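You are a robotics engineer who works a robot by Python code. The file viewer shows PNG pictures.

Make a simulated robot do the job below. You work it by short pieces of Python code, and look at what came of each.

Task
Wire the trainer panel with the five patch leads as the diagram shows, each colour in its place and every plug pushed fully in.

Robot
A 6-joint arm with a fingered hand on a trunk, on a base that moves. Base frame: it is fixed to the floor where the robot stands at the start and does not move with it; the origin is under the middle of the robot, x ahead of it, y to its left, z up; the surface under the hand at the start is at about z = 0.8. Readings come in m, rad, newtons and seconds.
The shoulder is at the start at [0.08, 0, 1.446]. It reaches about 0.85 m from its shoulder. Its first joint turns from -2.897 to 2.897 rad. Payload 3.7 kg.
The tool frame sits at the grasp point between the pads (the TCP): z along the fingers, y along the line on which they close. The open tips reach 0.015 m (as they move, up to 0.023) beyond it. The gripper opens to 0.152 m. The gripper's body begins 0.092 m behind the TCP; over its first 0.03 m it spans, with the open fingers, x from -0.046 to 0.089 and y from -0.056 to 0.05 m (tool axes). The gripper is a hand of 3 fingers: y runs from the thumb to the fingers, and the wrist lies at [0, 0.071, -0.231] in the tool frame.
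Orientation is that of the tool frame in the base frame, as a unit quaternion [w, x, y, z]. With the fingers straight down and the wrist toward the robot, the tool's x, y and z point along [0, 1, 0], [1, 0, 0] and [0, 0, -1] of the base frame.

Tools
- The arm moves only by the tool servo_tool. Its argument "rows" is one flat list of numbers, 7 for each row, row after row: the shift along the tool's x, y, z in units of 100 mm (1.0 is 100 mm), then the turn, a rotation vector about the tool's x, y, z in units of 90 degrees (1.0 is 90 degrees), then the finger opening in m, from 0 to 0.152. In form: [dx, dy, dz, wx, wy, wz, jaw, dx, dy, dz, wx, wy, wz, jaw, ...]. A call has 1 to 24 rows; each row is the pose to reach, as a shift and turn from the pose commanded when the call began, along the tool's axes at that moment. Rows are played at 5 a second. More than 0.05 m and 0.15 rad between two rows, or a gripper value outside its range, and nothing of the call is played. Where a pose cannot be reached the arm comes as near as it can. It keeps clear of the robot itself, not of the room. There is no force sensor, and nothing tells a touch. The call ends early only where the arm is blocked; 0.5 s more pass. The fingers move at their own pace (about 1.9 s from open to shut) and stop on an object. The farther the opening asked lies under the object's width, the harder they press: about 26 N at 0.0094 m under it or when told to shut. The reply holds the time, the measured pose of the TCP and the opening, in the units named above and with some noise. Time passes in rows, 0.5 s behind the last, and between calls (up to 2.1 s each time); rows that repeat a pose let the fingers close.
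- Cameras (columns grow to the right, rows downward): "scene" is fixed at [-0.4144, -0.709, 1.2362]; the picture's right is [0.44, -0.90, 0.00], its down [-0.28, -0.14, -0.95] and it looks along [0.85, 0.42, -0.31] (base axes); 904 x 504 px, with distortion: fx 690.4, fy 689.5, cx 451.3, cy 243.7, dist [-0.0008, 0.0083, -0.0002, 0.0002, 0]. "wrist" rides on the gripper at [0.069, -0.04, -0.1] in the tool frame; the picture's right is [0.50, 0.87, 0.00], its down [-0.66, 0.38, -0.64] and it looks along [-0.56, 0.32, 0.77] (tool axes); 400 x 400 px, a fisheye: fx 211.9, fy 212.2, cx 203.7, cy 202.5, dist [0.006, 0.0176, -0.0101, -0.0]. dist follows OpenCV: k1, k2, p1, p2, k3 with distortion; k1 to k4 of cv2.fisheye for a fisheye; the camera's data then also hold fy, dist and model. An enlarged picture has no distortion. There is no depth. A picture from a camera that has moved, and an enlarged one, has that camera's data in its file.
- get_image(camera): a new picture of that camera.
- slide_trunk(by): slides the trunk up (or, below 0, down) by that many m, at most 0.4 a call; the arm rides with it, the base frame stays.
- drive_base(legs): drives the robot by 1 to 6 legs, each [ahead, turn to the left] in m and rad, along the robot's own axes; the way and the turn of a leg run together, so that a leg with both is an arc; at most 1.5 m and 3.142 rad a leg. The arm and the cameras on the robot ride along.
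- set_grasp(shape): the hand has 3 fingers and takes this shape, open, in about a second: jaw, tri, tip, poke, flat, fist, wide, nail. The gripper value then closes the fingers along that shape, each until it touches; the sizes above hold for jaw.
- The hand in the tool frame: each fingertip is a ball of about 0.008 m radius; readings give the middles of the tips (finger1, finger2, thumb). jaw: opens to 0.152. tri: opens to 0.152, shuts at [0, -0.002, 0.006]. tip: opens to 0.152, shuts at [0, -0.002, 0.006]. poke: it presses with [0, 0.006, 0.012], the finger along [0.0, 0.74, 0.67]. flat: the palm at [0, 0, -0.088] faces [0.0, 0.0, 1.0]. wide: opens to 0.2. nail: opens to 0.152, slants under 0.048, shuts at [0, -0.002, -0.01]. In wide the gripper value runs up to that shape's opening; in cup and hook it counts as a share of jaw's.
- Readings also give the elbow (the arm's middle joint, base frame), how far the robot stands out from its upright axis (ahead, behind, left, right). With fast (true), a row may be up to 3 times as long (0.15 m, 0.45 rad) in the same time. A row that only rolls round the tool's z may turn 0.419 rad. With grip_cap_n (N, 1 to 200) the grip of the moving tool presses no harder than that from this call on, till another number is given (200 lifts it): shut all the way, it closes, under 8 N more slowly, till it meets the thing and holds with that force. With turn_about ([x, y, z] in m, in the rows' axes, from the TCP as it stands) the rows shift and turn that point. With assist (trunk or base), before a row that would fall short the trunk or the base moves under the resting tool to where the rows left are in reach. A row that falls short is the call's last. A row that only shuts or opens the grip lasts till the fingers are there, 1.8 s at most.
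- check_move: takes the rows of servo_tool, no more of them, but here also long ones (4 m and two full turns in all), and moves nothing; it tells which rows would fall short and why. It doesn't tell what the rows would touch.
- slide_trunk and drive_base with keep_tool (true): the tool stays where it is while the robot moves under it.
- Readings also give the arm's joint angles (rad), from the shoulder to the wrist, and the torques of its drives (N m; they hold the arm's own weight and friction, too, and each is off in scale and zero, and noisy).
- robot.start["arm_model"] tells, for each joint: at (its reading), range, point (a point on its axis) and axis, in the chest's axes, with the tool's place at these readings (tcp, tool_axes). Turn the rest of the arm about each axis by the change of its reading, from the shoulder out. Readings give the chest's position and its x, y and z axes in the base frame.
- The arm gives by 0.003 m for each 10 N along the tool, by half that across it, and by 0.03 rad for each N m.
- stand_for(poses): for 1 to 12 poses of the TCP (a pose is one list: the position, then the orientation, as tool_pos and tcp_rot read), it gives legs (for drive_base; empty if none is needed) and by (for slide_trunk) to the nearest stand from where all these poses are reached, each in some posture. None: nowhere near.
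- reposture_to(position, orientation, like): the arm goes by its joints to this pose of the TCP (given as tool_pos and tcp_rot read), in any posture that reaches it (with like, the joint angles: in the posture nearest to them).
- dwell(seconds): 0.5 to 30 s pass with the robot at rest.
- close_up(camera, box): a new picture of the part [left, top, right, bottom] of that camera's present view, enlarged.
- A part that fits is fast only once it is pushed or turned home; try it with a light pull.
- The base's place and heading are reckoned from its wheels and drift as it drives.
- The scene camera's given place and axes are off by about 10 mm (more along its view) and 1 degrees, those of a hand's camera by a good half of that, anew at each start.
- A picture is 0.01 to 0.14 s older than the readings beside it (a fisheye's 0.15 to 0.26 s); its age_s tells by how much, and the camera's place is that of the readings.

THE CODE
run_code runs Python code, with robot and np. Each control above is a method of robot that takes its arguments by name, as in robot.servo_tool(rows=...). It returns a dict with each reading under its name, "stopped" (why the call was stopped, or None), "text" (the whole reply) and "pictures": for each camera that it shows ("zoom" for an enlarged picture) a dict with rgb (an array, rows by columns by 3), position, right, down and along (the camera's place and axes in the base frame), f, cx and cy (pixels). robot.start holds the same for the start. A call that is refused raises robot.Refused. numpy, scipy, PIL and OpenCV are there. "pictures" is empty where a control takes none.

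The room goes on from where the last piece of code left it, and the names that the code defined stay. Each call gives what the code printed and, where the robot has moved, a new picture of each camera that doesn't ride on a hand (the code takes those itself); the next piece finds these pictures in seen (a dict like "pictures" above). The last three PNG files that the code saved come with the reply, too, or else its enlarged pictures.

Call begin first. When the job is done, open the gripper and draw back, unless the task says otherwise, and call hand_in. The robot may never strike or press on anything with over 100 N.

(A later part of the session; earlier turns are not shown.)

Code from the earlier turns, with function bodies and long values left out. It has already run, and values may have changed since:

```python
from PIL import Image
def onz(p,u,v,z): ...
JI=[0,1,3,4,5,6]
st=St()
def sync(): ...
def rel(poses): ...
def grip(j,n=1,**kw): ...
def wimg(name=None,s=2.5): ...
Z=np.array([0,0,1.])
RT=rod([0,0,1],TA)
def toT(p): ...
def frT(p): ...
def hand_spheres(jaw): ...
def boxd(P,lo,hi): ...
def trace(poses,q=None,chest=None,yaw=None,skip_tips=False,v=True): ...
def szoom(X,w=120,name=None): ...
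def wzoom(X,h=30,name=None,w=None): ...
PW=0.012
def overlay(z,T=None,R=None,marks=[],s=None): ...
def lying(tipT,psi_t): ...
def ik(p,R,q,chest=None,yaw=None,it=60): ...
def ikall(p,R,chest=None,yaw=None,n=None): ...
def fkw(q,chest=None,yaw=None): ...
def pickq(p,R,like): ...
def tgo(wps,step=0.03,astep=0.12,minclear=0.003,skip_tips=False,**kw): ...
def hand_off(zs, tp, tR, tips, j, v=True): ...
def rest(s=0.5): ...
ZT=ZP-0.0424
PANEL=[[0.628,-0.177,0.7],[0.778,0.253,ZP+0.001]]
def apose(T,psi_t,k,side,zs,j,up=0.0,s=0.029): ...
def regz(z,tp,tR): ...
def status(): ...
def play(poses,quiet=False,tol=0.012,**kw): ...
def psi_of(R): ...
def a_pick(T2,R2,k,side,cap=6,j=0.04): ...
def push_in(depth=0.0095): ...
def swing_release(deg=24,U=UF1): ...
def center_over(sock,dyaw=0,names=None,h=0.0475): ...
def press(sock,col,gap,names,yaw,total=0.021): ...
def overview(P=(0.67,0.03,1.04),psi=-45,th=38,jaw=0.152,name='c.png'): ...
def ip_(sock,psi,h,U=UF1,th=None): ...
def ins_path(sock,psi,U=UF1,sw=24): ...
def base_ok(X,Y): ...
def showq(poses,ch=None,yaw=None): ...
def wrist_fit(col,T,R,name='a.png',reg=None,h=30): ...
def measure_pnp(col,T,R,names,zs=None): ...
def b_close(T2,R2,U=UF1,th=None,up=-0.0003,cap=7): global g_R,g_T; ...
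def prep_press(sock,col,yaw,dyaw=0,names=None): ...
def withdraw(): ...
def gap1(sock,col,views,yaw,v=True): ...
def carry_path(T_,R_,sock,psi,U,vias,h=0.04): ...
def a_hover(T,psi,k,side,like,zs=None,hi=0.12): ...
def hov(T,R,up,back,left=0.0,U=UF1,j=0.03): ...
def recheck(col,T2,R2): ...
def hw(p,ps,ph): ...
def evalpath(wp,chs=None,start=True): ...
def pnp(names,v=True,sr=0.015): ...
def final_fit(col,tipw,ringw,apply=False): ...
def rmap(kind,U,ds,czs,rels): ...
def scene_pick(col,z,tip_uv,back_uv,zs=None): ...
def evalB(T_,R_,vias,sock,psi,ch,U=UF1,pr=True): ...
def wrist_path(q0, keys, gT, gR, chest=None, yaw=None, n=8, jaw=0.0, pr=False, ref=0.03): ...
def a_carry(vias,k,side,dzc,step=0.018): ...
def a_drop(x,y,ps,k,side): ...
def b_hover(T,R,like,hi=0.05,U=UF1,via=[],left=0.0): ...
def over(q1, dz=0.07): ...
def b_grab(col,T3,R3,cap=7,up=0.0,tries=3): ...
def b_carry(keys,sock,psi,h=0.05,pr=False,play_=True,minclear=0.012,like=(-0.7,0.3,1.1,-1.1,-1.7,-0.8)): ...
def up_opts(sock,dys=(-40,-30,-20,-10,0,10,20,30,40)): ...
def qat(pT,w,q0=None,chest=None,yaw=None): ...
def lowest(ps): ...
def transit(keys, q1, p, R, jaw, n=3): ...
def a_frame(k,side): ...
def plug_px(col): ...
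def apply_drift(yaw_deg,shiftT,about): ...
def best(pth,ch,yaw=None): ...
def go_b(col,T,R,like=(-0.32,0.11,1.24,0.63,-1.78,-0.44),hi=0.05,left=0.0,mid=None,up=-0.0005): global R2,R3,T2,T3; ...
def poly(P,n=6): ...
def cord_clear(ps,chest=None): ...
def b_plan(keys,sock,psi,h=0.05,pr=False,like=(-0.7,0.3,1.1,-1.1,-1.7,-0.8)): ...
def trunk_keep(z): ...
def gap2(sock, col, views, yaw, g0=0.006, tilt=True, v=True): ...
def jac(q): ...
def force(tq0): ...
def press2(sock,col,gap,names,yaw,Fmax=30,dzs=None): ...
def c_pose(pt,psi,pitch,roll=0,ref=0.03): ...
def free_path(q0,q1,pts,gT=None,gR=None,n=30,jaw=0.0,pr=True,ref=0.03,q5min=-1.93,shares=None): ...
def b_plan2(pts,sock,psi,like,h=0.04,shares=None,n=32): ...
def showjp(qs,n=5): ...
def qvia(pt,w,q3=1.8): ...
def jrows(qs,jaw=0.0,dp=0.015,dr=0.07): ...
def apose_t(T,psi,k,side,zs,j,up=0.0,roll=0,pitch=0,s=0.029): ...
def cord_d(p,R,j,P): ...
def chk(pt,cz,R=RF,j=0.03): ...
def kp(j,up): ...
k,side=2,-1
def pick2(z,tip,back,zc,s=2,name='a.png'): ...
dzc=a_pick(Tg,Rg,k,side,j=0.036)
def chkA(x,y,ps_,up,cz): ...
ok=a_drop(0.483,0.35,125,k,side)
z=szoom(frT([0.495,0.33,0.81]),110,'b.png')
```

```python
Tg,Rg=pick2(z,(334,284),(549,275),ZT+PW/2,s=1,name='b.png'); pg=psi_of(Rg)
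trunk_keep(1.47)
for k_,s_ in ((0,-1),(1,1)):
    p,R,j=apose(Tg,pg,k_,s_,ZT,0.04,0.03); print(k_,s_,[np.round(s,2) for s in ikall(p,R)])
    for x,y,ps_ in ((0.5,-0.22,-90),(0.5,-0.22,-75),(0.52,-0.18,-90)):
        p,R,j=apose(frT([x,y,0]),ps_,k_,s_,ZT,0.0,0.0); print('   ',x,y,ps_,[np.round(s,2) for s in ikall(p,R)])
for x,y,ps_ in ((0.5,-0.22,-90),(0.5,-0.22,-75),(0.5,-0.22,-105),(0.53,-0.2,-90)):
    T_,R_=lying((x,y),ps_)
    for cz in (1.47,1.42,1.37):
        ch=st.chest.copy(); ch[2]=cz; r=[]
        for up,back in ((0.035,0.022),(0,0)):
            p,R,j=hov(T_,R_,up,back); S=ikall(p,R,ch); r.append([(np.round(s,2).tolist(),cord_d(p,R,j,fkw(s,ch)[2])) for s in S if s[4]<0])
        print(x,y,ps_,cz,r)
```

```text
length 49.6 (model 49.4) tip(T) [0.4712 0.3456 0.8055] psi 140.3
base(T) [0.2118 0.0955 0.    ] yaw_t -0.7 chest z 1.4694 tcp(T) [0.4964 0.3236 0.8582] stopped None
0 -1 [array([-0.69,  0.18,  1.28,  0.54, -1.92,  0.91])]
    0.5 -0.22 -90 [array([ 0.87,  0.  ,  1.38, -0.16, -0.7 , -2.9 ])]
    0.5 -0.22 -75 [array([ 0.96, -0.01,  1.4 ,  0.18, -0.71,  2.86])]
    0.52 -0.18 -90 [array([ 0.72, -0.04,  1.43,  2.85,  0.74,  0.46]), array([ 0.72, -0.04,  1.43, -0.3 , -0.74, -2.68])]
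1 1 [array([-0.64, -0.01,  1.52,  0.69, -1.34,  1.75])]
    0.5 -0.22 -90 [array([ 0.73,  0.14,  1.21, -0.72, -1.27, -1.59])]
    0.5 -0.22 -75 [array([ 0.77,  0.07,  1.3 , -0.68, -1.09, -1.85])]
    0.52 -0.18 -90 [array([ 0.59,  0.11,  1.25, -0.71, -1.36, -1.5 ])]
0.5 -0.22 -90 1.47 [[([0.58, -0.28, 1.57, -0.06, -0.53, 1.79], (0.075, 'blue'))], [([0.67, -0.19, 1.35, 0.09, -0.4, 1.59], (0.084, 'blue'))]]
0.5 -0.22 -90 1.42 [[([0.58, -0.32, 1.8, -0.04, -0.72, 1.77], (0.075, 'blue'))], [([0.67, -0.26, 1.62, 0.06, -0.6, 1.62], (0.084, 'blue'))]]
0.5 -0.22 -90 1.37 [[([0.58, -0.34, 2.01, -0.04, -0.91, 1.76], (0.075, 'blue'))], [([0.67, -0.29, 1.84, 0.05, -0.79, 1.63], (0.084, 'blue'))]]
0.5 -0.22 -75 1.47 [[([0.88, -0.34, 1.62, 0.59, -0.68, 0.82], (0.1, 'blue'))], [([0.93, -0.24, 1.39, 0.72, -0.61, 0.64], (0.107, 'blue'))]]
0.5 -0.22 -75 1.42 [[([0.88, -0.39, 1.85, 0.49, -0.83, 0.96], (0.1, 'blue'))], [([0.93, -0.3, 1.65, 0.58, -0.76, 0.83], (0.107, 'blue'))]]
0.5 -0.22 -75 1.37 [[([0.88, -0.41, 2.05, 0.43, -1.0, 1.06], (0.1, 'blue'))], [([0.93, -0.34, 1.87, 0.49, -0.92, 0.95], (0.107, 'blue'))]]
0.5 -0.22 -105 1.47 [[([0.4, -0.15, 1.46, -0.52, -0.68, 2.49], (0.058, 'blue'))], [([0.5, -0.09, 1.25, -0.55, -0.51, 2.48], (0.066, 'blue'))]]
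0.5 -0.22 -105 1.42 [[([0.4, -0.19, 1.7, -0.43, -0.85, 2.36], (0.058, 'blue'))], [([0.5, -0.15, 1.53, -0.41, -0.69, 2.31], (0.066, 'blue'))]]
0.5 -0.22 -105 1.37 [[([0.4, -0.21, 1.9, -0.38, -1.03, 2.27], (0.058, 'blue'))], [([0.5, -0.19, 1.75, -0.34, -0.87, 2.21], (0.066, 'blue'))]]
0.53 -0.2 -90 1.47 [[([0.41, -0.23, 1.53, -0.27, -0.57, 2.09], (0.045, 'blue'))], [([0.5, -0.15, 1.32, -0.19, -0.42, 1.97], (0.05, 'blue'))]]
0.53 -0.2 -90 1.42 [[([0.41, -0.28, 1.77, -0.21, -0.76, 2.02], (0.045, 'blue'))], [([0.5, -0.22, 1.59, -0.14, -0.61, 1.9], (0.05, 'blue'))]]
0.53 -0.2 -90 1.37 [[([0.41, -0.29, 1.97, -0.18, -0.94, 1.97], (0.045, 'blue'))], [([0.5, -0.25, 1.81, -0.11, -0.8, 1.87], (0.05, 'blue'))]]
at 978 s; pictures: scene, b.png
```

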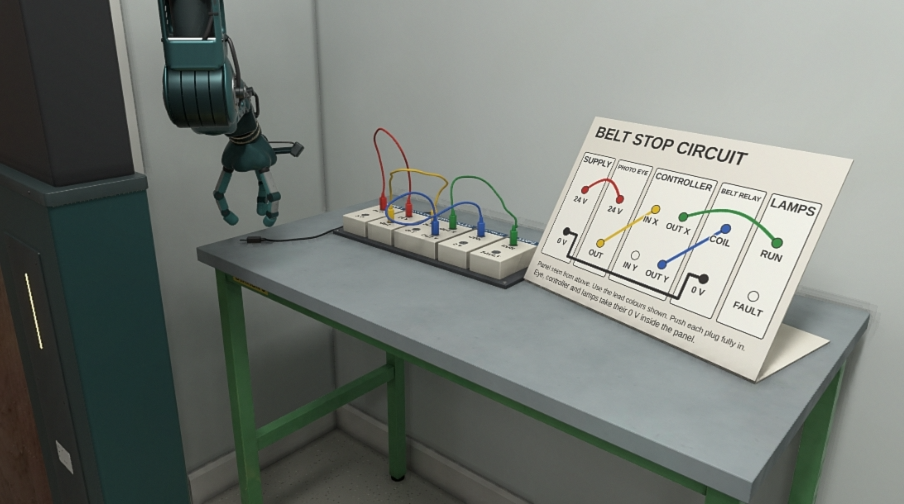

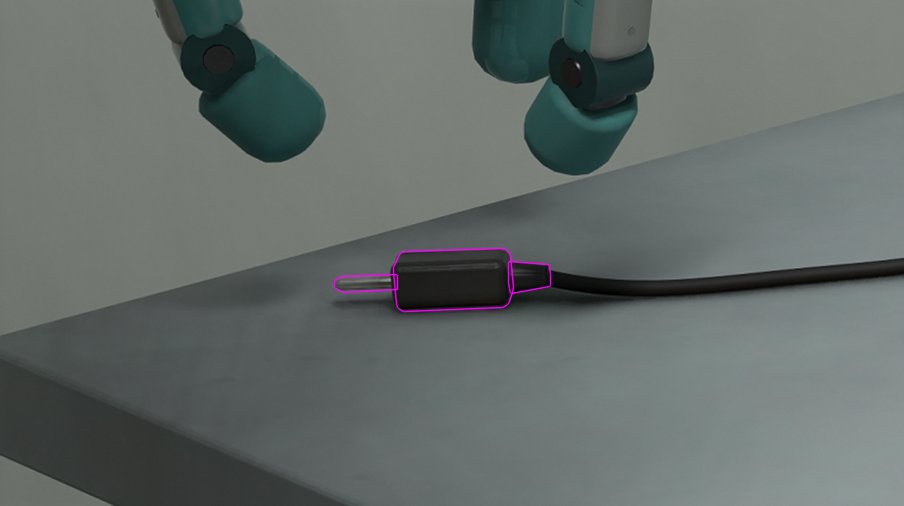

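```python
pv,Rv_,_=apose_t(frT([0.72,0.35,0]),0,0,1,ZT,0.1,0.09,0,15); S=ikall(pv,Rv_); print(toT(pv),[np.round(s,2) for s in S])
q1=pickq(pv,Rv_,(-0.5,0.4,1.1,0.2,-1.7,0.2))
ps=transit([((0.52,0.33,0.89),0.25),((0.58,0.34,0.91),0.8)],q1,pv,Rv_,0.05)
if ps: cord_clear(ps)
```

```text
[0.6894 0.346  0.9053] [array([-0.64,  0.69,  0.68, -0.07, -1.86,  0.14])]
trace: err 0.0001 marg 0.15 dq 0.14 clear (0.0466, 'table', 0) qend [-0.64  0.69  0.68 -0.07 -1.86  0.14]
rows 37 lowest points [[0.5, 0.29, 0.85], [0.49, 0.3, 0.86], [0.55, 0.33, 0.87], [0.56, 0.32, 0.87], [0.56, 0.32, 0.87], [0.57, 0.32, 0.87], [0.57, 0.32, 0.88], [0.62, 0.33, 0.87], [0.66, 0.33, 0.87], [0.66, 0.33, 0.88]]
   red (0.09, 'row', 32, 'sphere', 11, [0.72, 0.22, 0.99])
   blue (0.143, 'row', 12, 'sphere', 19, [0.56, 0.04, 0.91])
   green (0.239, 'row', 7, 'sphere', 19, [0.74, 0.03, 0.94])
   yellow (0.123, 'row', 6, 'sphere', 19, [0.67, 0.13, 0.95])
at 978 s; pictures: none, as the robot has not moved
```

```python
if ps and play(ps):
    grip(0.12,1,quiet=True); rest(); wimg('a.png',2); zw=regz(wzoom(frT([0.80,0.22,0.81]),60),st.p,st.R); Image.fromarray(overlay(zw)).save('b.png')
```

```text
t 985.7 pos(T) [0.6881 0.3495 0.9058] err mm [-0.3246  3.7076  0.5091] w 0.0481 q [-0.64  0.69  0.69 -0.06 -1.86  0.14]
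at 991 s; pictures: scene, a.png, b.png
```

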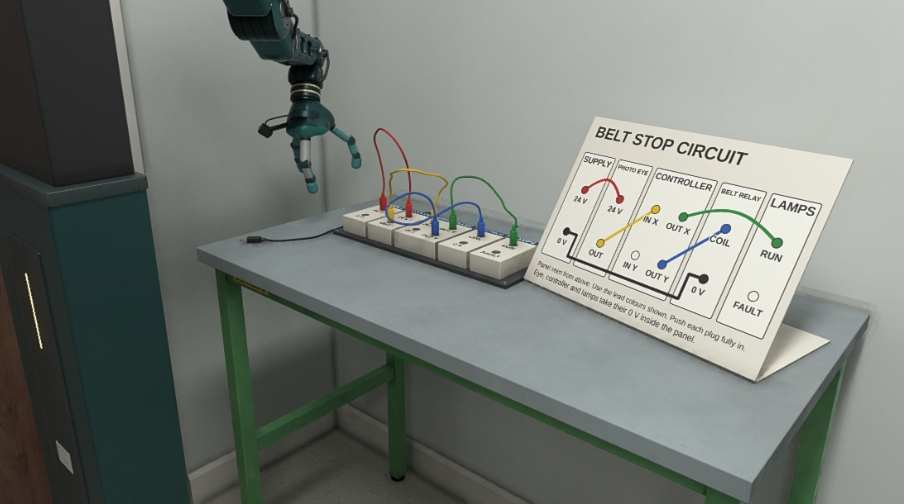

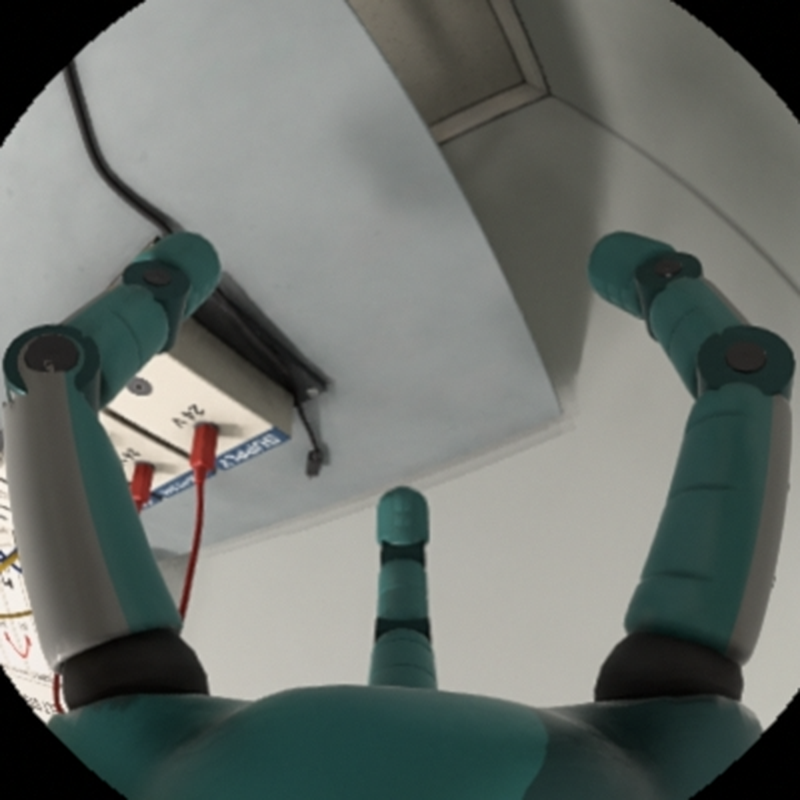

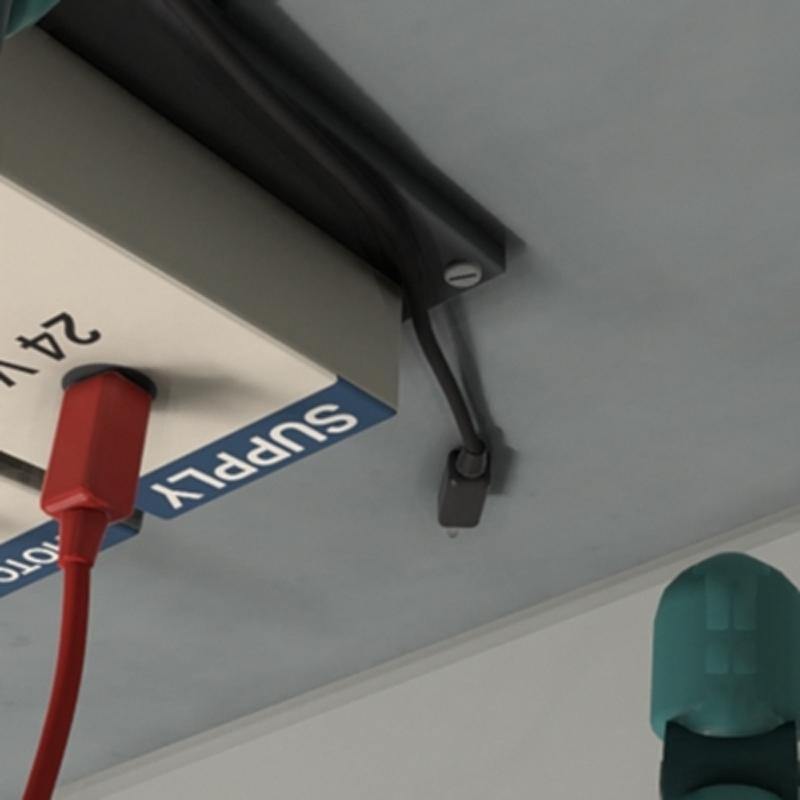

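```python
k,side=1,1; grip(0.04,1,quiet=True)
p,R,j=apose(Tg,pg,k,side,ZT,0.04,0.04); q1=pickq(p,R,(-0.64,-0.01,1.52,0.69,-1.34,1.75))
ps=transit([((0.57,0.335,0.89),0.6)],q1,p,R,0.04)
if ps: cord_clear(ps)
if ps and play(ps) and tgo([apose(Tg,pg,k,side,ZT,0.04,0.015)],step=0.012):
    rest(); status(); zh=szoom(st.p-Z*0.005,100); off,d=hand_off([zh],st.p,st.R,st.tips,st.r['width']); print(toT(off)*1000)
    Image.fromarray(overlay(zh,Tg,Rg,marks=[st.p+off+st.R@t for t in st.tips])).save('b.png')
    zw=regz(wzoom(Tg-Rg[:,0]*0.025,55),st.p,st.R); Image.fromarray(overlay(zw,Tg-off,Rg)).save('a.png')
```

```text
trace: err 0.0002 marg 0.18 dq 0.15 clear (0.042, 'table', 12) qend [-0.64 -0.02  1.56  0.68 -1.37  1.77]
rows 27 lowest points [[0.66, 0.34, 0.88], [0.64, 0.34, 0.87], [0.64, 0.35, 0.85], [0.62, 0.35, 0.86], [0.58, 0.35, 0.87], [0.55, 0.35, 0.87], [0.53, 0.35, 0.86], [0.51, 0.35, 0.85], [0.49, 0.31, 0.84]]
   red (0.096, 'row', 0, 'sphere', 9, [0.72, 0.22, 0.97])
   blue (0.221, 'row', 25, 'sphere', 24, [0.56, 0.04, 0.91])
   green (0.28, 'row', 10, 'sphere', 9, [0.74, 0.03, 0.94])
   yellow (0.163, 'row', 10, 'sphere', 9, [0.67, 0.13, 0.94])
t 999.6 pos(T) [0.4931 0.3302 0.855 ] err mm [-2.8538  0.8687 -0.4954] w 0.0406 q [-0.65 -0.02  1.56  0.68 -1.37  1.77]
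trace: err 0.0002 marg 0.66 dq 0.04 clear (0.017, 'table', 0) qend [-0.65 -0.    1.44  0.7  -1.29  1.7 ]
t 1000.6 pos(T) [0.4947 0.3318 0.8298] err mm [-0.8617  1.983  -0.6954] w 0.0406 q [-0.65 -0.    1.44  0.7  -1.29  1.71]
   meas-cmd [-1.061   1.8815 -1.1954] tips [ 24.   14.1   6.8 -23.6  14.2   5.8  -0.2 -29.    6.2] tq [-0.16, 6.53, 0.56, 4.22, 0.71, 0.2, -0.04]
hand off right/up mm [-2.8923 -0.5588] n 101 rms 0.38
[-2.5366  1.3994 -0.5339]
at 1001 s; pictures: scene, b.png, a.png
```

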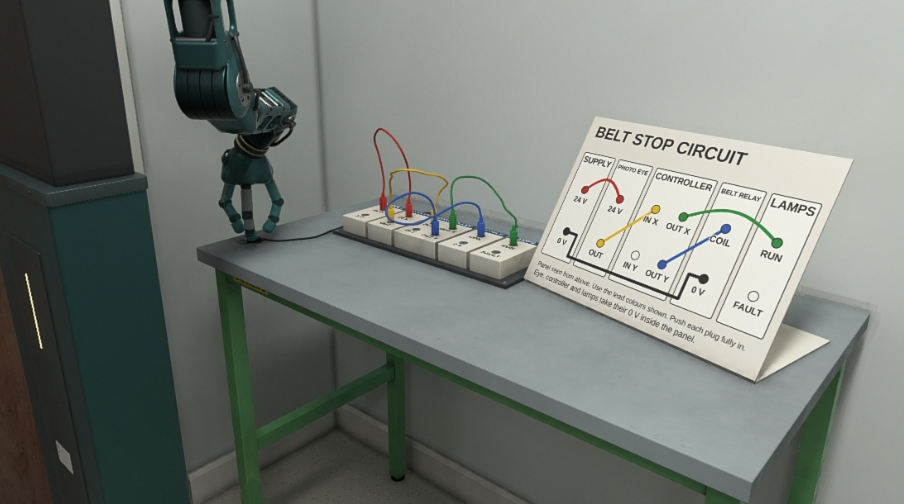

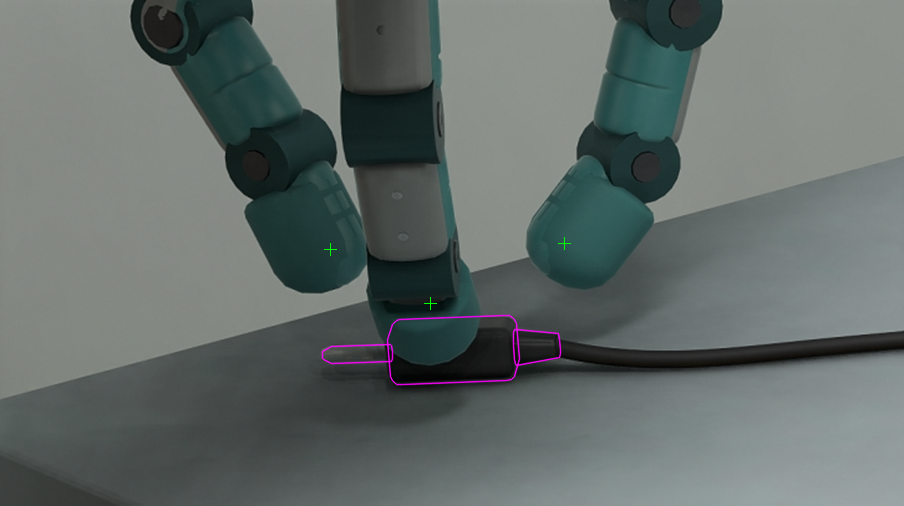

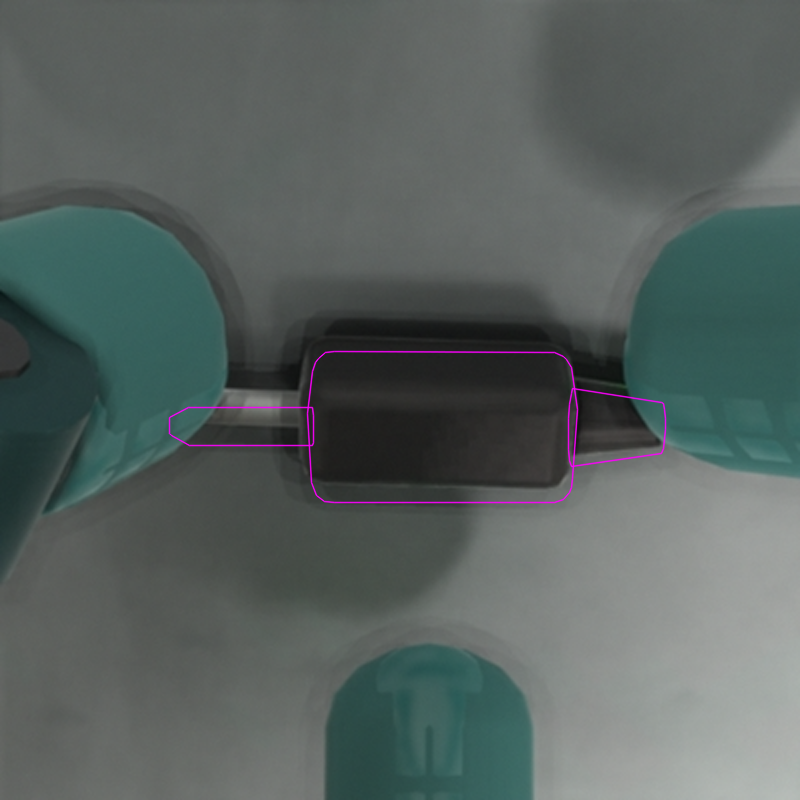

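```python
T2,R2=pick2(zw,(162,409),(658,413),ZT+PW/2+0.0006)
dzc=a_pick(T2,R2,k,side,cap=7); rest(); status(); wimg('b.png',2)
aT,aR=a_frame(k,side); q0=ik(st.p,st.R,st.q[JI])[0]
pE,RE,_=apose(frT([0.51,-0.21,0]),-90,k,side,ZT,0.0,0.02); qE=pickq(pE,RE,(0.7,0.14,1.2,-0.72,-1.3,-1.6)); print(q0,qE)
out,Q=wrist_path(q0,[((0.465,0.29,0.835),(0.6,-1.6,1.25)),((0.465,0.2,0.83),(0.35,-1.9,0.6)),((0.47,0.09,0.825),(-0.1,-1.93,-0.1)),((0.475,-0.04,0.825),(-0.55,-1.75,-0.8)),((0.50,-0.13,0.825),(-0.7,-1.45,-1.35))],aT,aR,pr=True)
trace(out); cord_clear(out); print(len(out)); print(robot.check_move(rows=rel(out[::5]+[out[-1]]))['text'])
```

```text
length 49.5 (model 49.4) tip(T) [0.4746 0.3461 0.8061] psi 140.0
w 0.0152 [ 11.4   7.2   5.5 -14.    7.7   7.3   0.  -13.6   4.4]
w 0.0166 [ 11.4   7.2   5.5 -13.9   8.3   5.9  -0.1 -15.3   4.4]
   meas-cmd [-1.3581  1.7466 -1.6954] tips [ 11.4   7.2   5.5 -13.9   8.3   5.9  -0.1 -15.3   4.4] tq [-0.02, 6.71, 0.15, 3.36, 0.79, 0.13, -0.05]
[-0.6398 -0.0058  1.5088  0.6878 -1.3411  1.7424] [ 0.6839  0.1237  1.3089 -0.7053 -1.354  -1.6143]
   [0.48 0.31 0.84] err 0.000 [-0.66 -0.07  1.58  0.65 -1.46  1.52] a [-0.91  0.41 -0.08] n [-0.09  0.    1.  ] (0.0319, 'table', 12)
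   [0.47 0.29 0.84] err 0.000 [-0.67 -0.12  1.64  0.61 -1.58  1.29] a [-0.98  0.17 -0.13] n [-0.14 -0.02  0.99] (0.0309, 'table', 12)
   [0.47 0.29 0.84] err 0.000 [-0.67 -0.13  1.65  0.6  -1.6   1.25] a [-0.98  0.12 -0.14] n [-0.15 -0.03  0.99] (0.0307, 'table', 12)
   [0.46 0.27 0.83] err 0.000 [-0.63 -0.17  1.69  0.54 -1.67  1.1 ] a [-0.98 -0.02 -0.18] n [-0.18 -0.03  0.98] (0.029, 'table', 12)
   [0.46 0.24 0.83] err 0.000 [-0.57 -0.2   1.71  0.47 -1.76  0.91] a [-0.96 -0.17 -0.21] n [-0.21 -0.04  0.98] (0.0271, 'table', 12)
   [0.46 0.22 0.83] err 0.000 [-0.49 -0.22  1.73  0.39 -1.85  0.71] a [-0.94 -0.29 -0.2 ] n [-0.2  -0.04  0.98] (0.0255, 'table', 12)
   [0.46 0.2  0.83] err 0.000 [-0.43 -0.22  1.73  0.35 -1.9   0.6 ] a [-0.92 -0.35 -0.19] n [-0.19 -0.05  0.98] (0.0247, 'table', 12)
   [0.47 0.19 0.83] err 0.000 [-0.4  -0.25  1.75  0.29 -1.9   0.51] a [-0.89 -0.39 -0.21] n [-0.21 -0.04  0.98] (0.0238, 'table', 12)
   [0.47 0.15 0.83] err 0.000 [-0.3  -0.29  1.78  0.15 -1.91  0.29] a [-0.84 -0.5  -0.23] n [-0.25 -0.03  0.97] (0.0216, 'table', 12)
   [0.47 0.12 0.83] err 0.000 [-0.19 -0.3   1.78  0.01 -1.92  0.08] a [-0.78 -0.59 -0.21] n [-0.25 -0.01  0.97] (0.0198, 'table', 12)
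   [0.47 0.09 0.82] err 0.000 [-0.09 -0.3   1.77 -0.1  -1.93 -0.1 ] a [-0.74 -0.65 -0.17] n [-0.24  0.01  0.97] (0.0187, 'table', 12)
   [0.47 0.08 0.82] err 0.000 [-0.07 -0.3   1.77 -0.12 -1.92 -0.14] a [-0.73 -0.66 -0.17] n [-0.24  0.02  0.97] (0.0187, 'table', 12)
   [0.47 0.05 0.82] err 0.000 [ 0.06 -0.31  1.77 -0.24 -1.87 -0.32] a [-0.69 -0.71 -0.15] n [-0.25  0.04  0.97] (0.0185, 'table', 12)
   [0.47 0.01 0.82] err 0.000 [ 0.18 -0.29  1.75 -0.36 -1.83 -0.51] a [-0.64 -0.76 -0.11] n [-0.24  0.07  0.97] (0.0187, 'table', 12)
   [ 0.47 -0.02  0.82] err 0.000 [ 0.28 -0.25  1.72 -0.48 -1.78 -0.69] a [-0.57 -0.82 -0.04] n [-0.21  0.09  0.97] (0.0193, 'table', 12)
   [ 0.47 -0.04  0.82] err 0.000 [ 0.33 -0.22  1.68 -0.55 -1.75 -0.8 ] a [-0.52 -0.86  0.  ] n [-0.17  0.11  0.98] (0.0198, 'table', 0)
   [ 0.48 -0.05  0.82] err 0.000 [ 0.38 -0.2   1.67 -0.57 -1.71 -0.88] a [-0.48 -0.88  0.  ] n [-0.17  0.1   0.98] (0.0198, 'table', 0)
   [ 0.49 -0.09  0.82] err 0.000 [ 0.48 -0.15  1.62 -0.62 -1.6  -1.08] a [-0.37 -0.93  0.02] n [-0.16  0.08  0.98] (0.0199, 'table', 0)
   [ 0.5  -0.12  0.82] err 0.000 [ 0.55 -0.08  1.54 -0.68 -1.49 -1.27] a [-0.23 -0.97  0.04] n [-0.12  0.07  0.99] (0.0201, 'table', 0)
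   [ 0.5  -0.13  0.82] err 0.000 [ 0.57 -0.05  1.51 -0.7  -1.45 -1.35] a [-0.16 -0.99  0.05] n [-0.1   0.07  0.99] (0.0203, 'table', 0)
trace: err 0.0002 marg 0.08 dq 0.05 clear (0.0185, 'table', 12) qend [ 0.57 -0.05  1.51 -0.7  -1.45 -1.35]
   red (0.166, 'row', 0, 'sphere', 21, [0.72, 0.22, 1.01])
   blue (0.06, 'row', 49, 'sphere', 9, [0.55, 0.03, 0.89])
   green (0.188, 'row', 76, 'sphere', 9, [0.72, -0.13, 0.88])
   yellow (0.166, 'row', 62, 'sphere', 21, [0.68, 0.09, 0.98])
77
every row is in reach
fingertips at the last pose, as now bent (base frame): [[0.439, -0.246, 0.827], [0.455, -0.267, 0.83], [0.428, -0.269, 0.829]]
at 1006 s; pictures: scene, a.png, b.png
```

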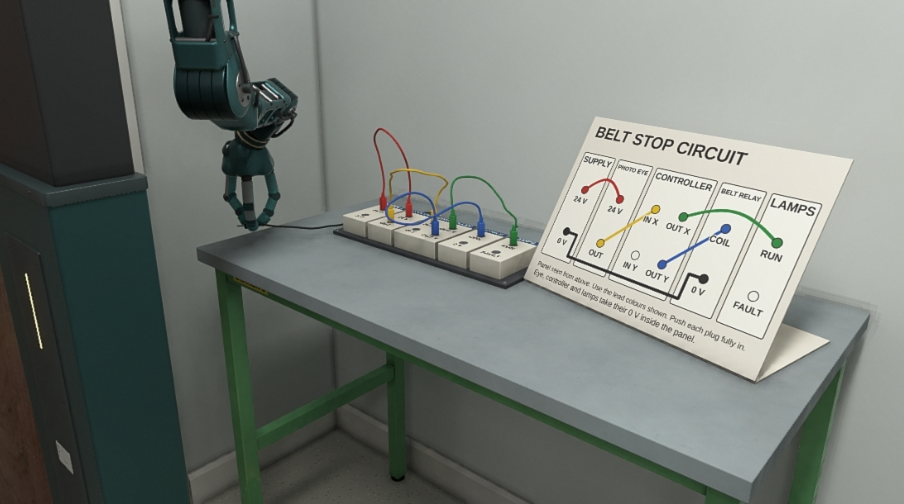

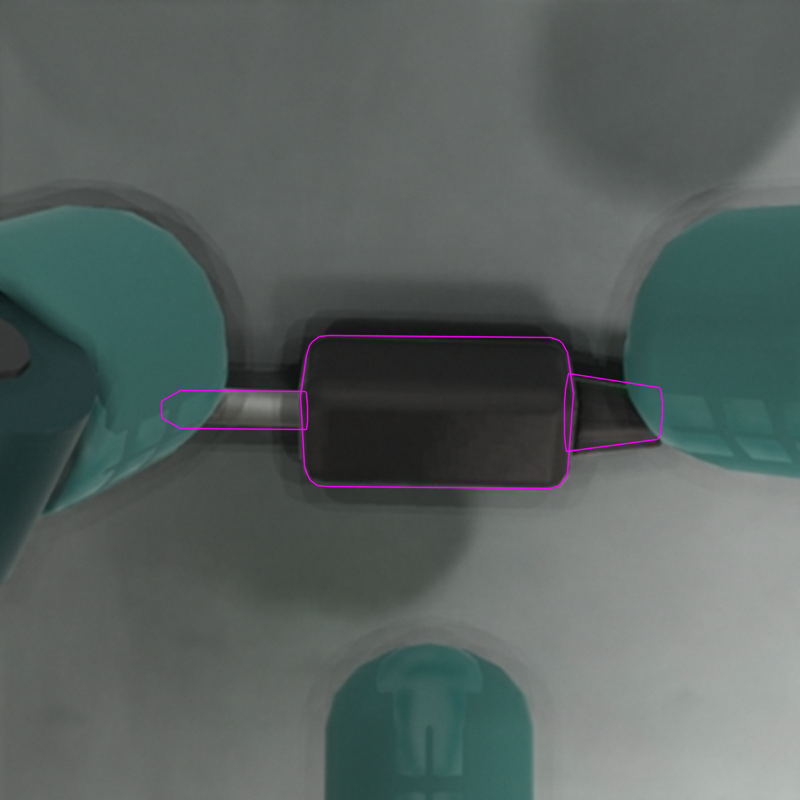

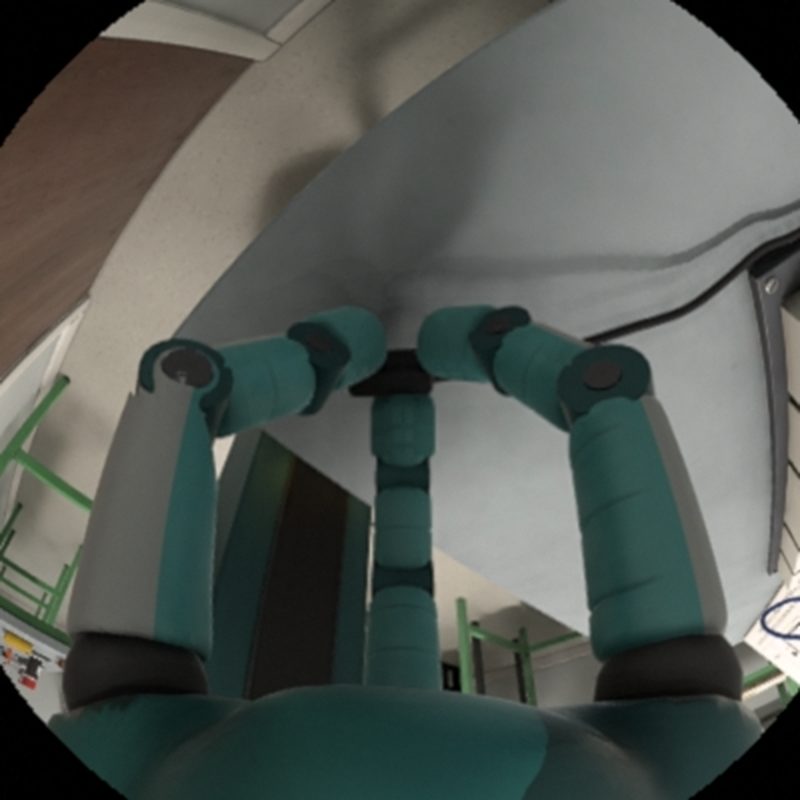

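```python
def pull(ps,name):
    ok=play(ps); rest(); print('   tips',np.round(st.tips.ravel()*1000,1),'w',st.r['width']); return szoom(frT([0.6,0.2,0.83]),260)['rgb'][100:420], ok and st.r['width']>0.012
ims=[]; idx=[0,33,43,49]
for a,b in zip(idx[:-1],idx[1:]):
    im,ok=pull(out[a:b],None); ims.append(im)
    if not ok: break
Image.fromarray(np.vstack(ims)).save('a.png'); wimg('b.png',2)
```

```text
t 1013.7 pos(T) [0.4606 0.1693 0.8373] err mm [-0.6158  1.1319 -0.3118] w 0.0167 q [-0.35 -0.27  1.77  0.21 -1.91  0.39]
   tips [ 11.4   7.2   5.5 -13.9   8.3   5.9  -0.1 -15.3   4.4] w 0.0159
t 1016.7 pos(T) [0.464  0.101  0.8332] err mm [ 0.361   1.5975 -0.9899] w 0.0164 q [-0.13 -0.3   1.78 -0.07 -1.93 -0.05]
   tips [ 11.4   7.2   5.5 -13.9   8.3   5.9  -0.1 -15.3   4.4] w 0.0162
t 1019.0 pos(T) [0.4669 0.0598 0.8319] err mm [ 1.8341  1.0106 -1.8099] w 0.0152 q [ 0.03 -0.31  1.77 -0.22 -1.88 -0.28]
   tips [ 11.4   7.2   5.5 -13.9   8.3   5.9  -0.1 -15.3   4.4] w 0.0159
at 1020 s; pictures: scene, a.png, b.png
```

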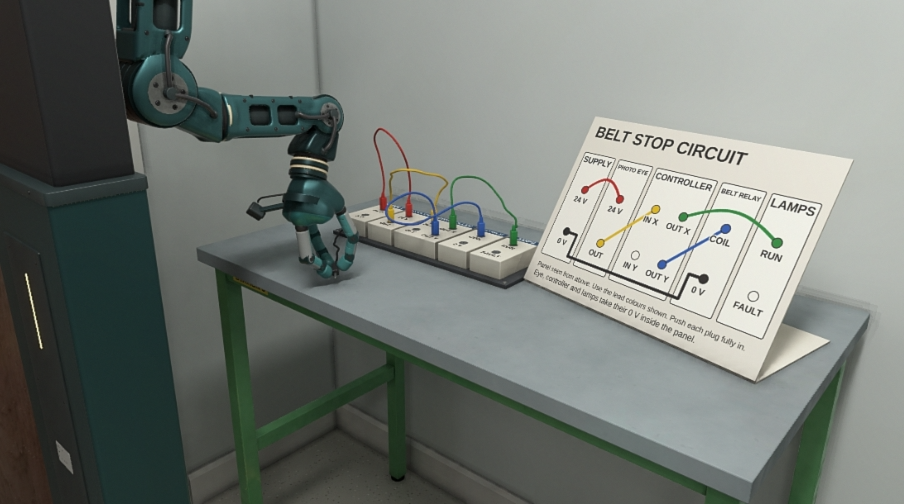

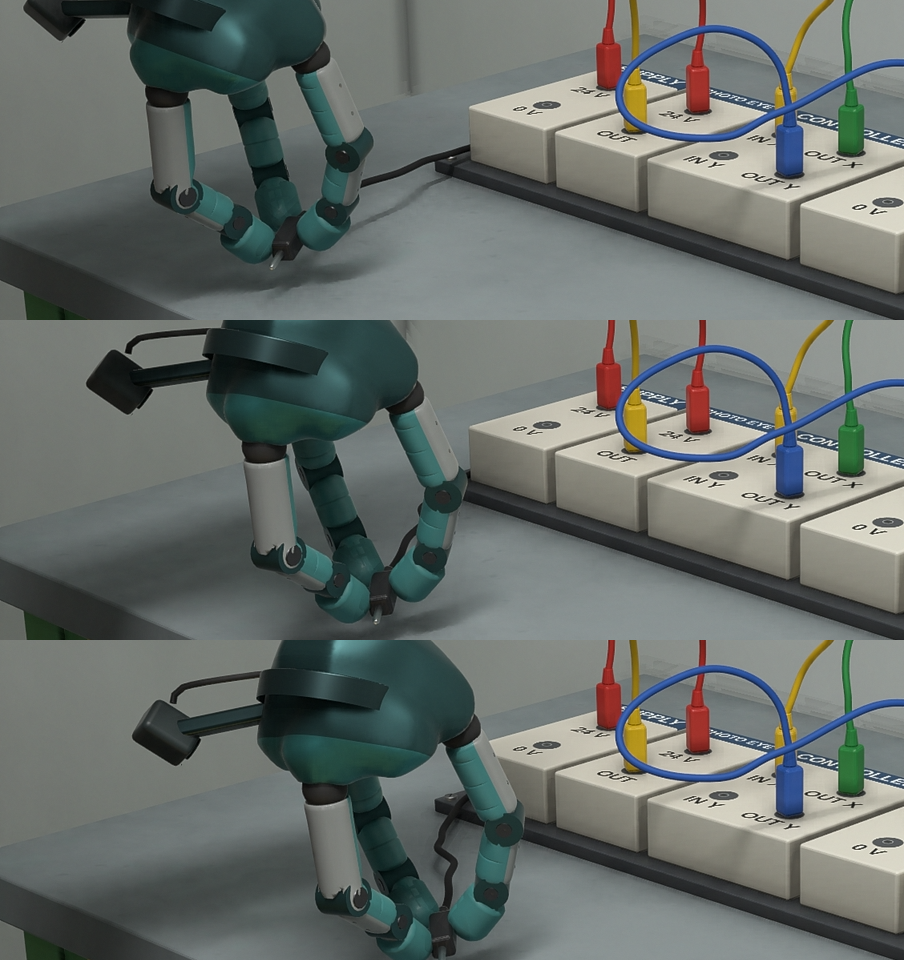

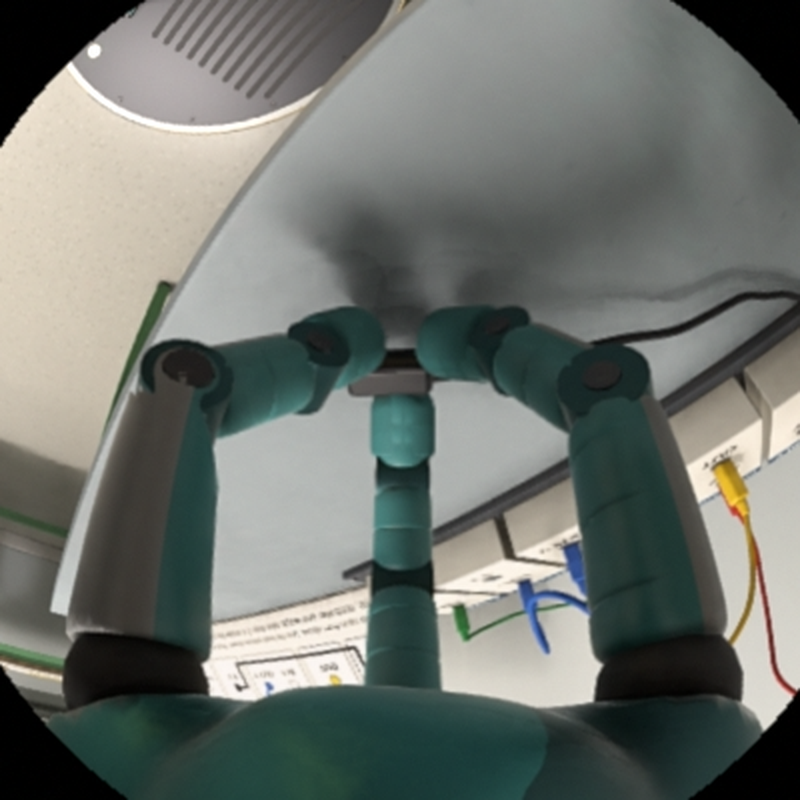

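```python
def pull(ps,name):
    ok=play(ps); rest(); print('   tips',np.round(st.tips.ravel()*1000,1),'w',st.r['width'],st.r['joint torques']); return szoom(frT([0.58,0.14,0.82]),300)['rgb'][130:450], ok and st.r['width']>0.012
ims=[]; idx=[49,54,59,65]
for a,b in zip(idx[:-1],idx[1:]):
    im,ok=pull(out[a:b],None); ims.append(im)
    if not ok: break
Image.fromarray(np.vstack(ims)).save('a.png'); wimg('b.png',2)
```

```text
t 1021.0 pos(T) [0.4675 0.0254 0.8322] err mm [ 1.17    1.0768 -1.4602] w 0.0159 q [ 0.15 -0.29  1.75 -0.33 -1.84 -0.47]
   tips [ 11.4   7.2   5.5 -13.9   8.3   5.9  -0.1 -15.3   4.4] w 0.0155 [0.58, 2.98, 0.83, 3.23, -0.33, -0.22, 0.04]
t 1023.1 pos(T) [ 0.4686 -0.0092  0.8324] err mm [ 0.7417  0.8833 -1.3696] w 0.016 q [ 0.26 -0.26  1.72 -0.45 -1.79 -0.65]
   tips [ 11.4   7.2   5.5 -13.9   8.3   5.9  -0.1 -15.3   4.4] w 0.016 [-0.07, 2.89, 0.42, 3.48, -0.42, -0.11, -0.03]
t 1025.3 pos(T) [ 0.4707 -0.0506  0.8329] err mm [-2.0437  0.8559 -1.0998] w 0.016 q [ 0.38 -0.21  1.67 -0.57 -1.7  -0.88]
   tips [ 11.4   7.2   5.5 -13.9   8.3   5.9  -0.1 -15.3   4.4] w 0.0151 [0.21, 3.54, 0.51, 3.75, -0.58, -0.14, -0.02]
at 1026 s; pictures: scene, a.png, b.png
```

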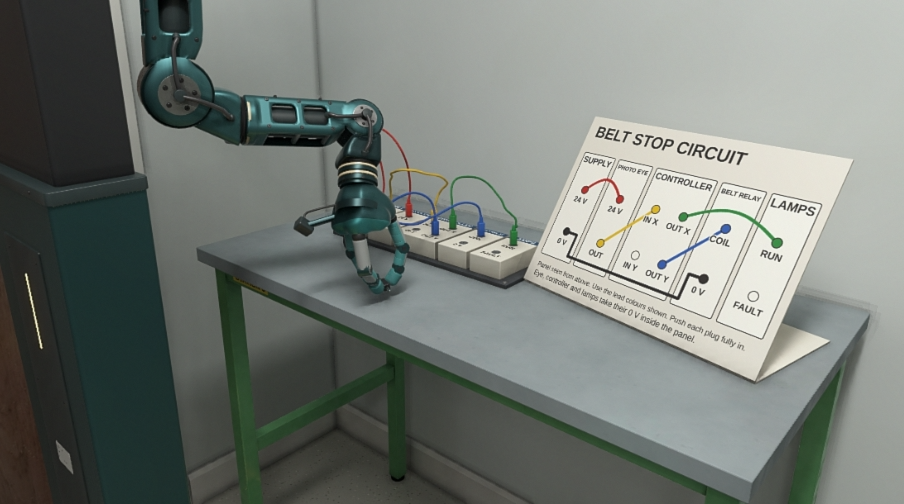

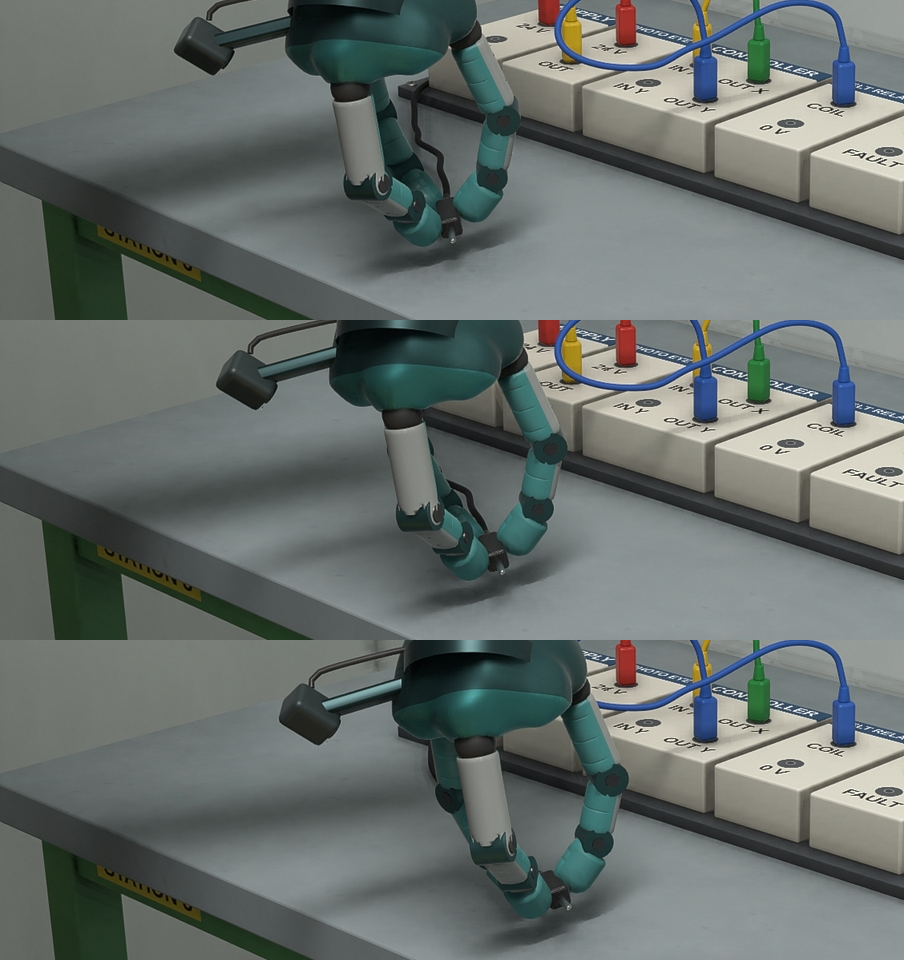

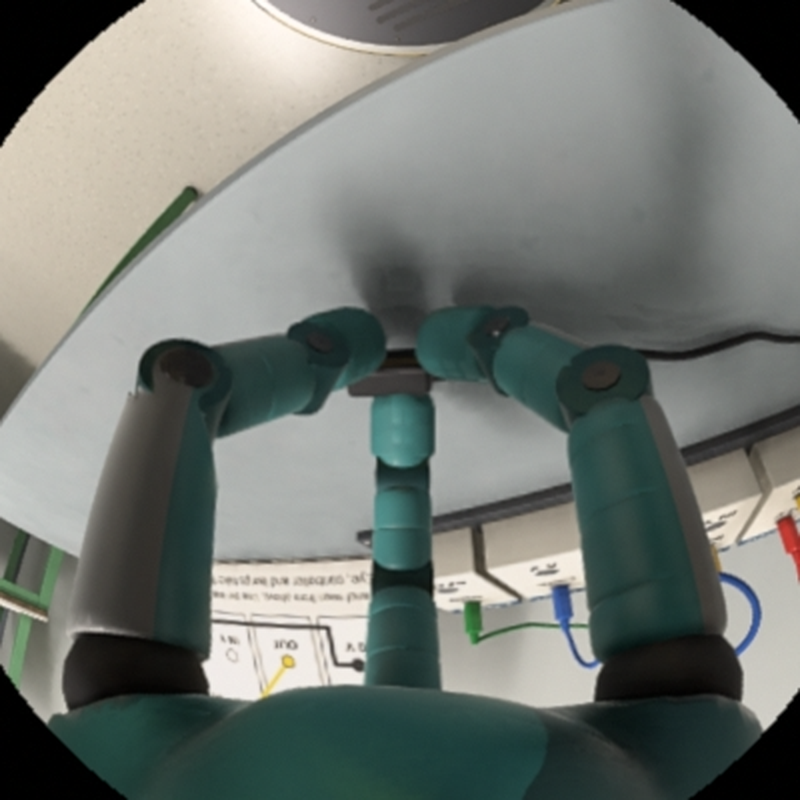

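```python
ims=[]
for seg in (out[65:71],out[71:]):
    im,ok=pull(seg,None); ims.append(im)
    if not ok: break
if ok and a_carry([(0.505,-0.195,-93,0.014)],k,side,dzc,step=0.008):
    rest(); ims.append(szoom(frT([0.58,0.14,0.82]),300)['rgb'][130:450])
Image.fromarray(np.vstack(ims)).save('a.png'); status()
```

```text
t 1027.6 pos(T) [ 0.4839 -0.0882  0.8327] err mm [ 0.7273  1.8826 -1.4637] w 0.0158 q [ 0.49 -0.14  1.6  -0.64 -1.58 -1.11]
   tips [ 11.4   7.2   5.5 -13.9   8.3   5.9  -0.1 -15.3   4.4] w 0.0159 [-0.02, 5.38, 0.16, 3.61, -0.63, -0.05, -0.09]
t 1029.8 pos(T) [ 0.496  -0.1275  0.8337] err mm [ 1.674   1.8446 -0.8357] w 0.0148 q [ 0.57 -0.05  1.51 -0.7  -1.45 -1.35]
   tips [ 11.4   7.2   5.5 -13.9   8.3   5.9   0.7 -15.    5.3] w 0.016 [0.16, 5.21, 0.17, 3.7, -0.73, -0.05, -0.14]
trace: err 0.0000 marg 0.57 dq 0.05 clear (0.0476, 'table', 8) qend [ 0.65  0.1   1.32 -0.71 -1.4  -1.54]
t 1031.8 pos(T) [ 0.5033 -0.1633  0.8299] err mm [ 1.4766  2.268  -0.1954] w 0.0148 q [ 0.65  0.1   1.32 -0.71 -1.4  -1.53]
   meas-cmd [ 1.378   2.0673 -0.0954] tips [ 11.4   7.2   5.5 -13.9   8.3   5.9   0.7 -15.    5.3] tq [0.2, 7.2, 0.05, 3.28, -0.72, -0.02, -0.13]
at 1032 s; pictures: scene, a.png
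```

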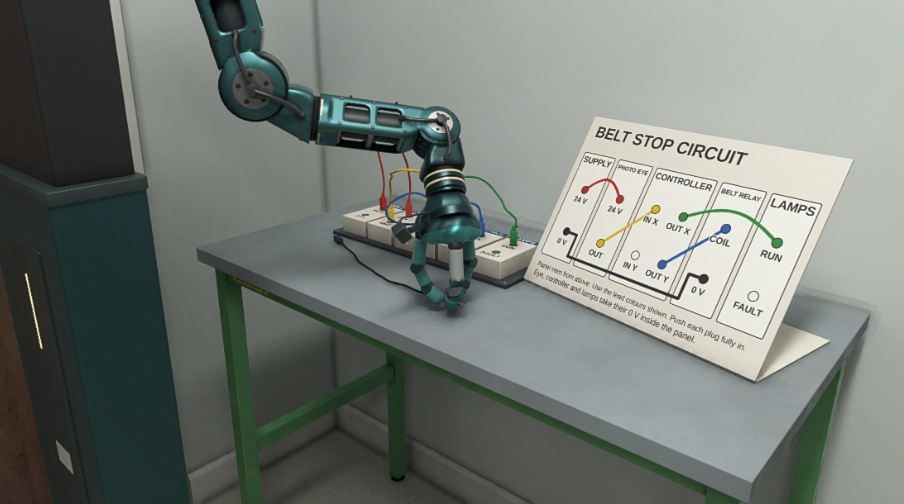

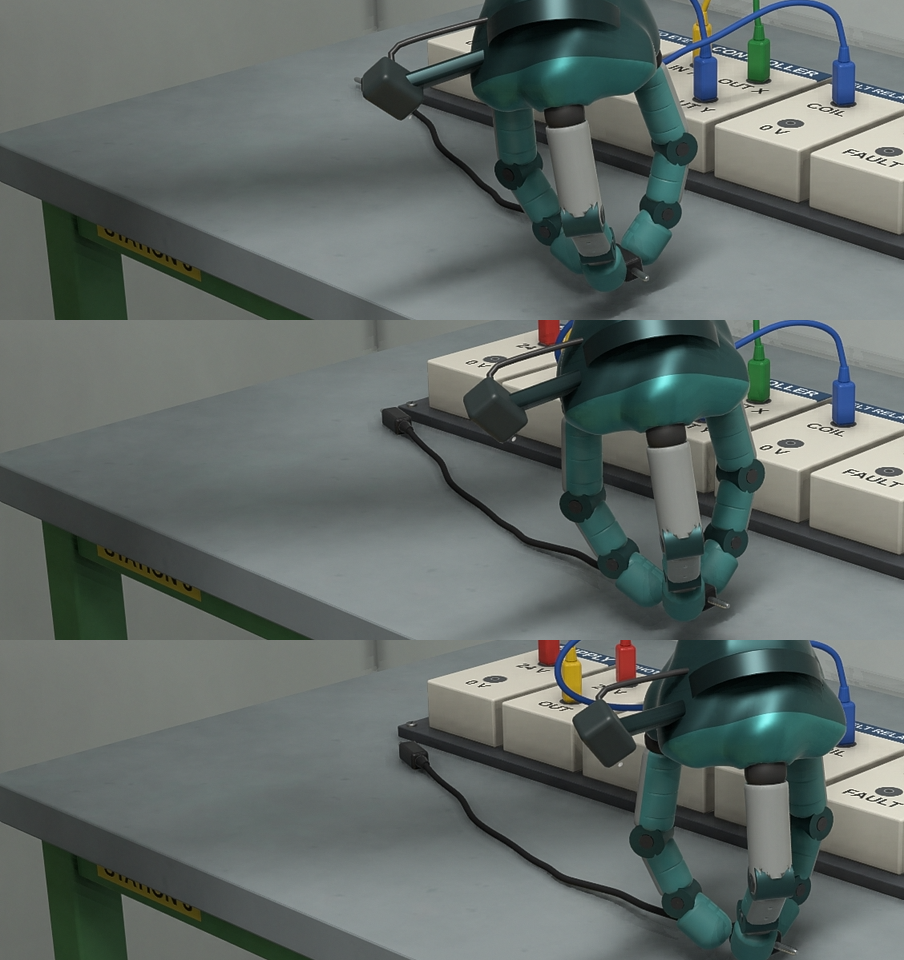

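```python
z=szoom(frT([0.595,0.225,0.81]),70,'b.png')
```

```text
at 1032 s; pictures: b.png
```

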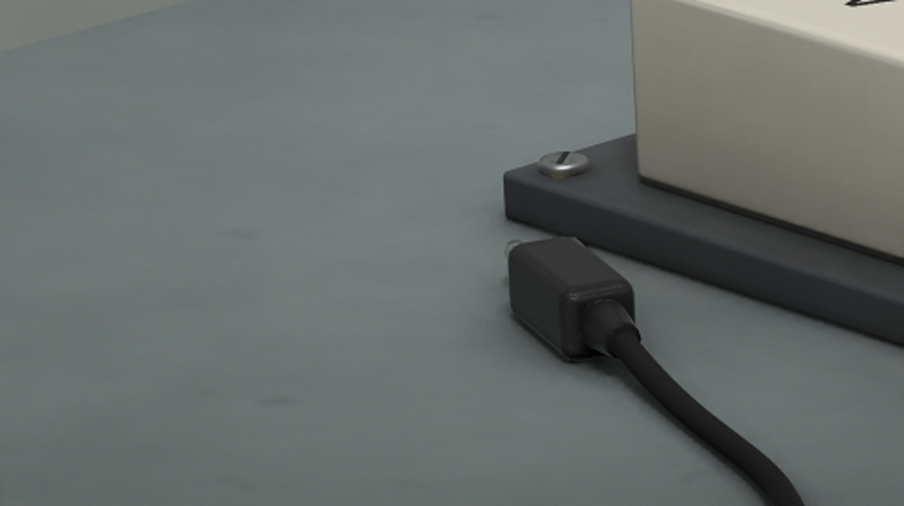

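```python
Tk2,Rk2=pick2(z,(513,249),(625,340),ZT+PW/2,s=1,name='b.png')
for d in (0,0.015,0.03):
    T_=Tk2-Rk2[:,0]*d
    for up,back in ((0.035,0.022),(0,0)):
        p,R,j=hov(T_,Rk2,up,back); S=[s for s in ikall(p,R) if s[4]<0]; C,r=hand_spheres(j); W=(C@R.T+p)@RT
        print(d,np.round(toT(T_),3),[np.round(s,2) for s in S],'modules',round(float((boxd(W,*PANEL)-r).min()),3),'plate',round(float((boxd(W,[0.616,-0.19,0.7],[0.79,0.275,ZT+0.009])-r).min()),3),S and cord_d(p,R,j,fkw(S[0])[2]))
print(toT(onz(z,506,218,ZT)),toT(onz(z,903,345,ZT)))
```

```text
length 48.3 (model 49.4) tip(T) [0.611  0.2312 0.8055] psi 70.4
0 [0.611 0.231 0.805] [array([ 0.24,  0.14,  1.13,  0.49, -1.86, -0.72])] modules 0.004 plate 0.028 (0.003, 'blue')
0 [0.611 0.231 0.805] [array([ 0.18,  0.22,  0.86,  0.51, -1.66, -0.76])] modules -0.005 plate -0.007 (-0.004, 'blue')
0.015 [0.606 0.217 0.805] [array([ 0.29,  0.13,  1.14,  0.46, -1.88, -0.76])] modules 0.009 plate 0.029 (-0.009, 'blue')
0.015 [0.606 0.217 0.805] [array([ 0.22,  0.21,  0.87,  0.49, -1.68, -0.79])] modules 0.0 plate -0.006 (-0.013, 'blue')
0.03 [0.601 0.203 0.805] [array([ 0.34,  0.13,  1.14,  0.44, -1.9 , -0.81])] modules 0.013 plate 0.031 (-0.017, 'blue')
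0.03 [0.601 0.203 0.805] [array([ 0.27,  0.21,  0.88,  0.46, -1.7 , -0.83])] modules 0.005 plate -0.003 (-0.016, 'blue')
[0.6312 0.2575 0.7995] [0.6325 0.166  0.7995]
at 1032 s; pictures: b.png
```

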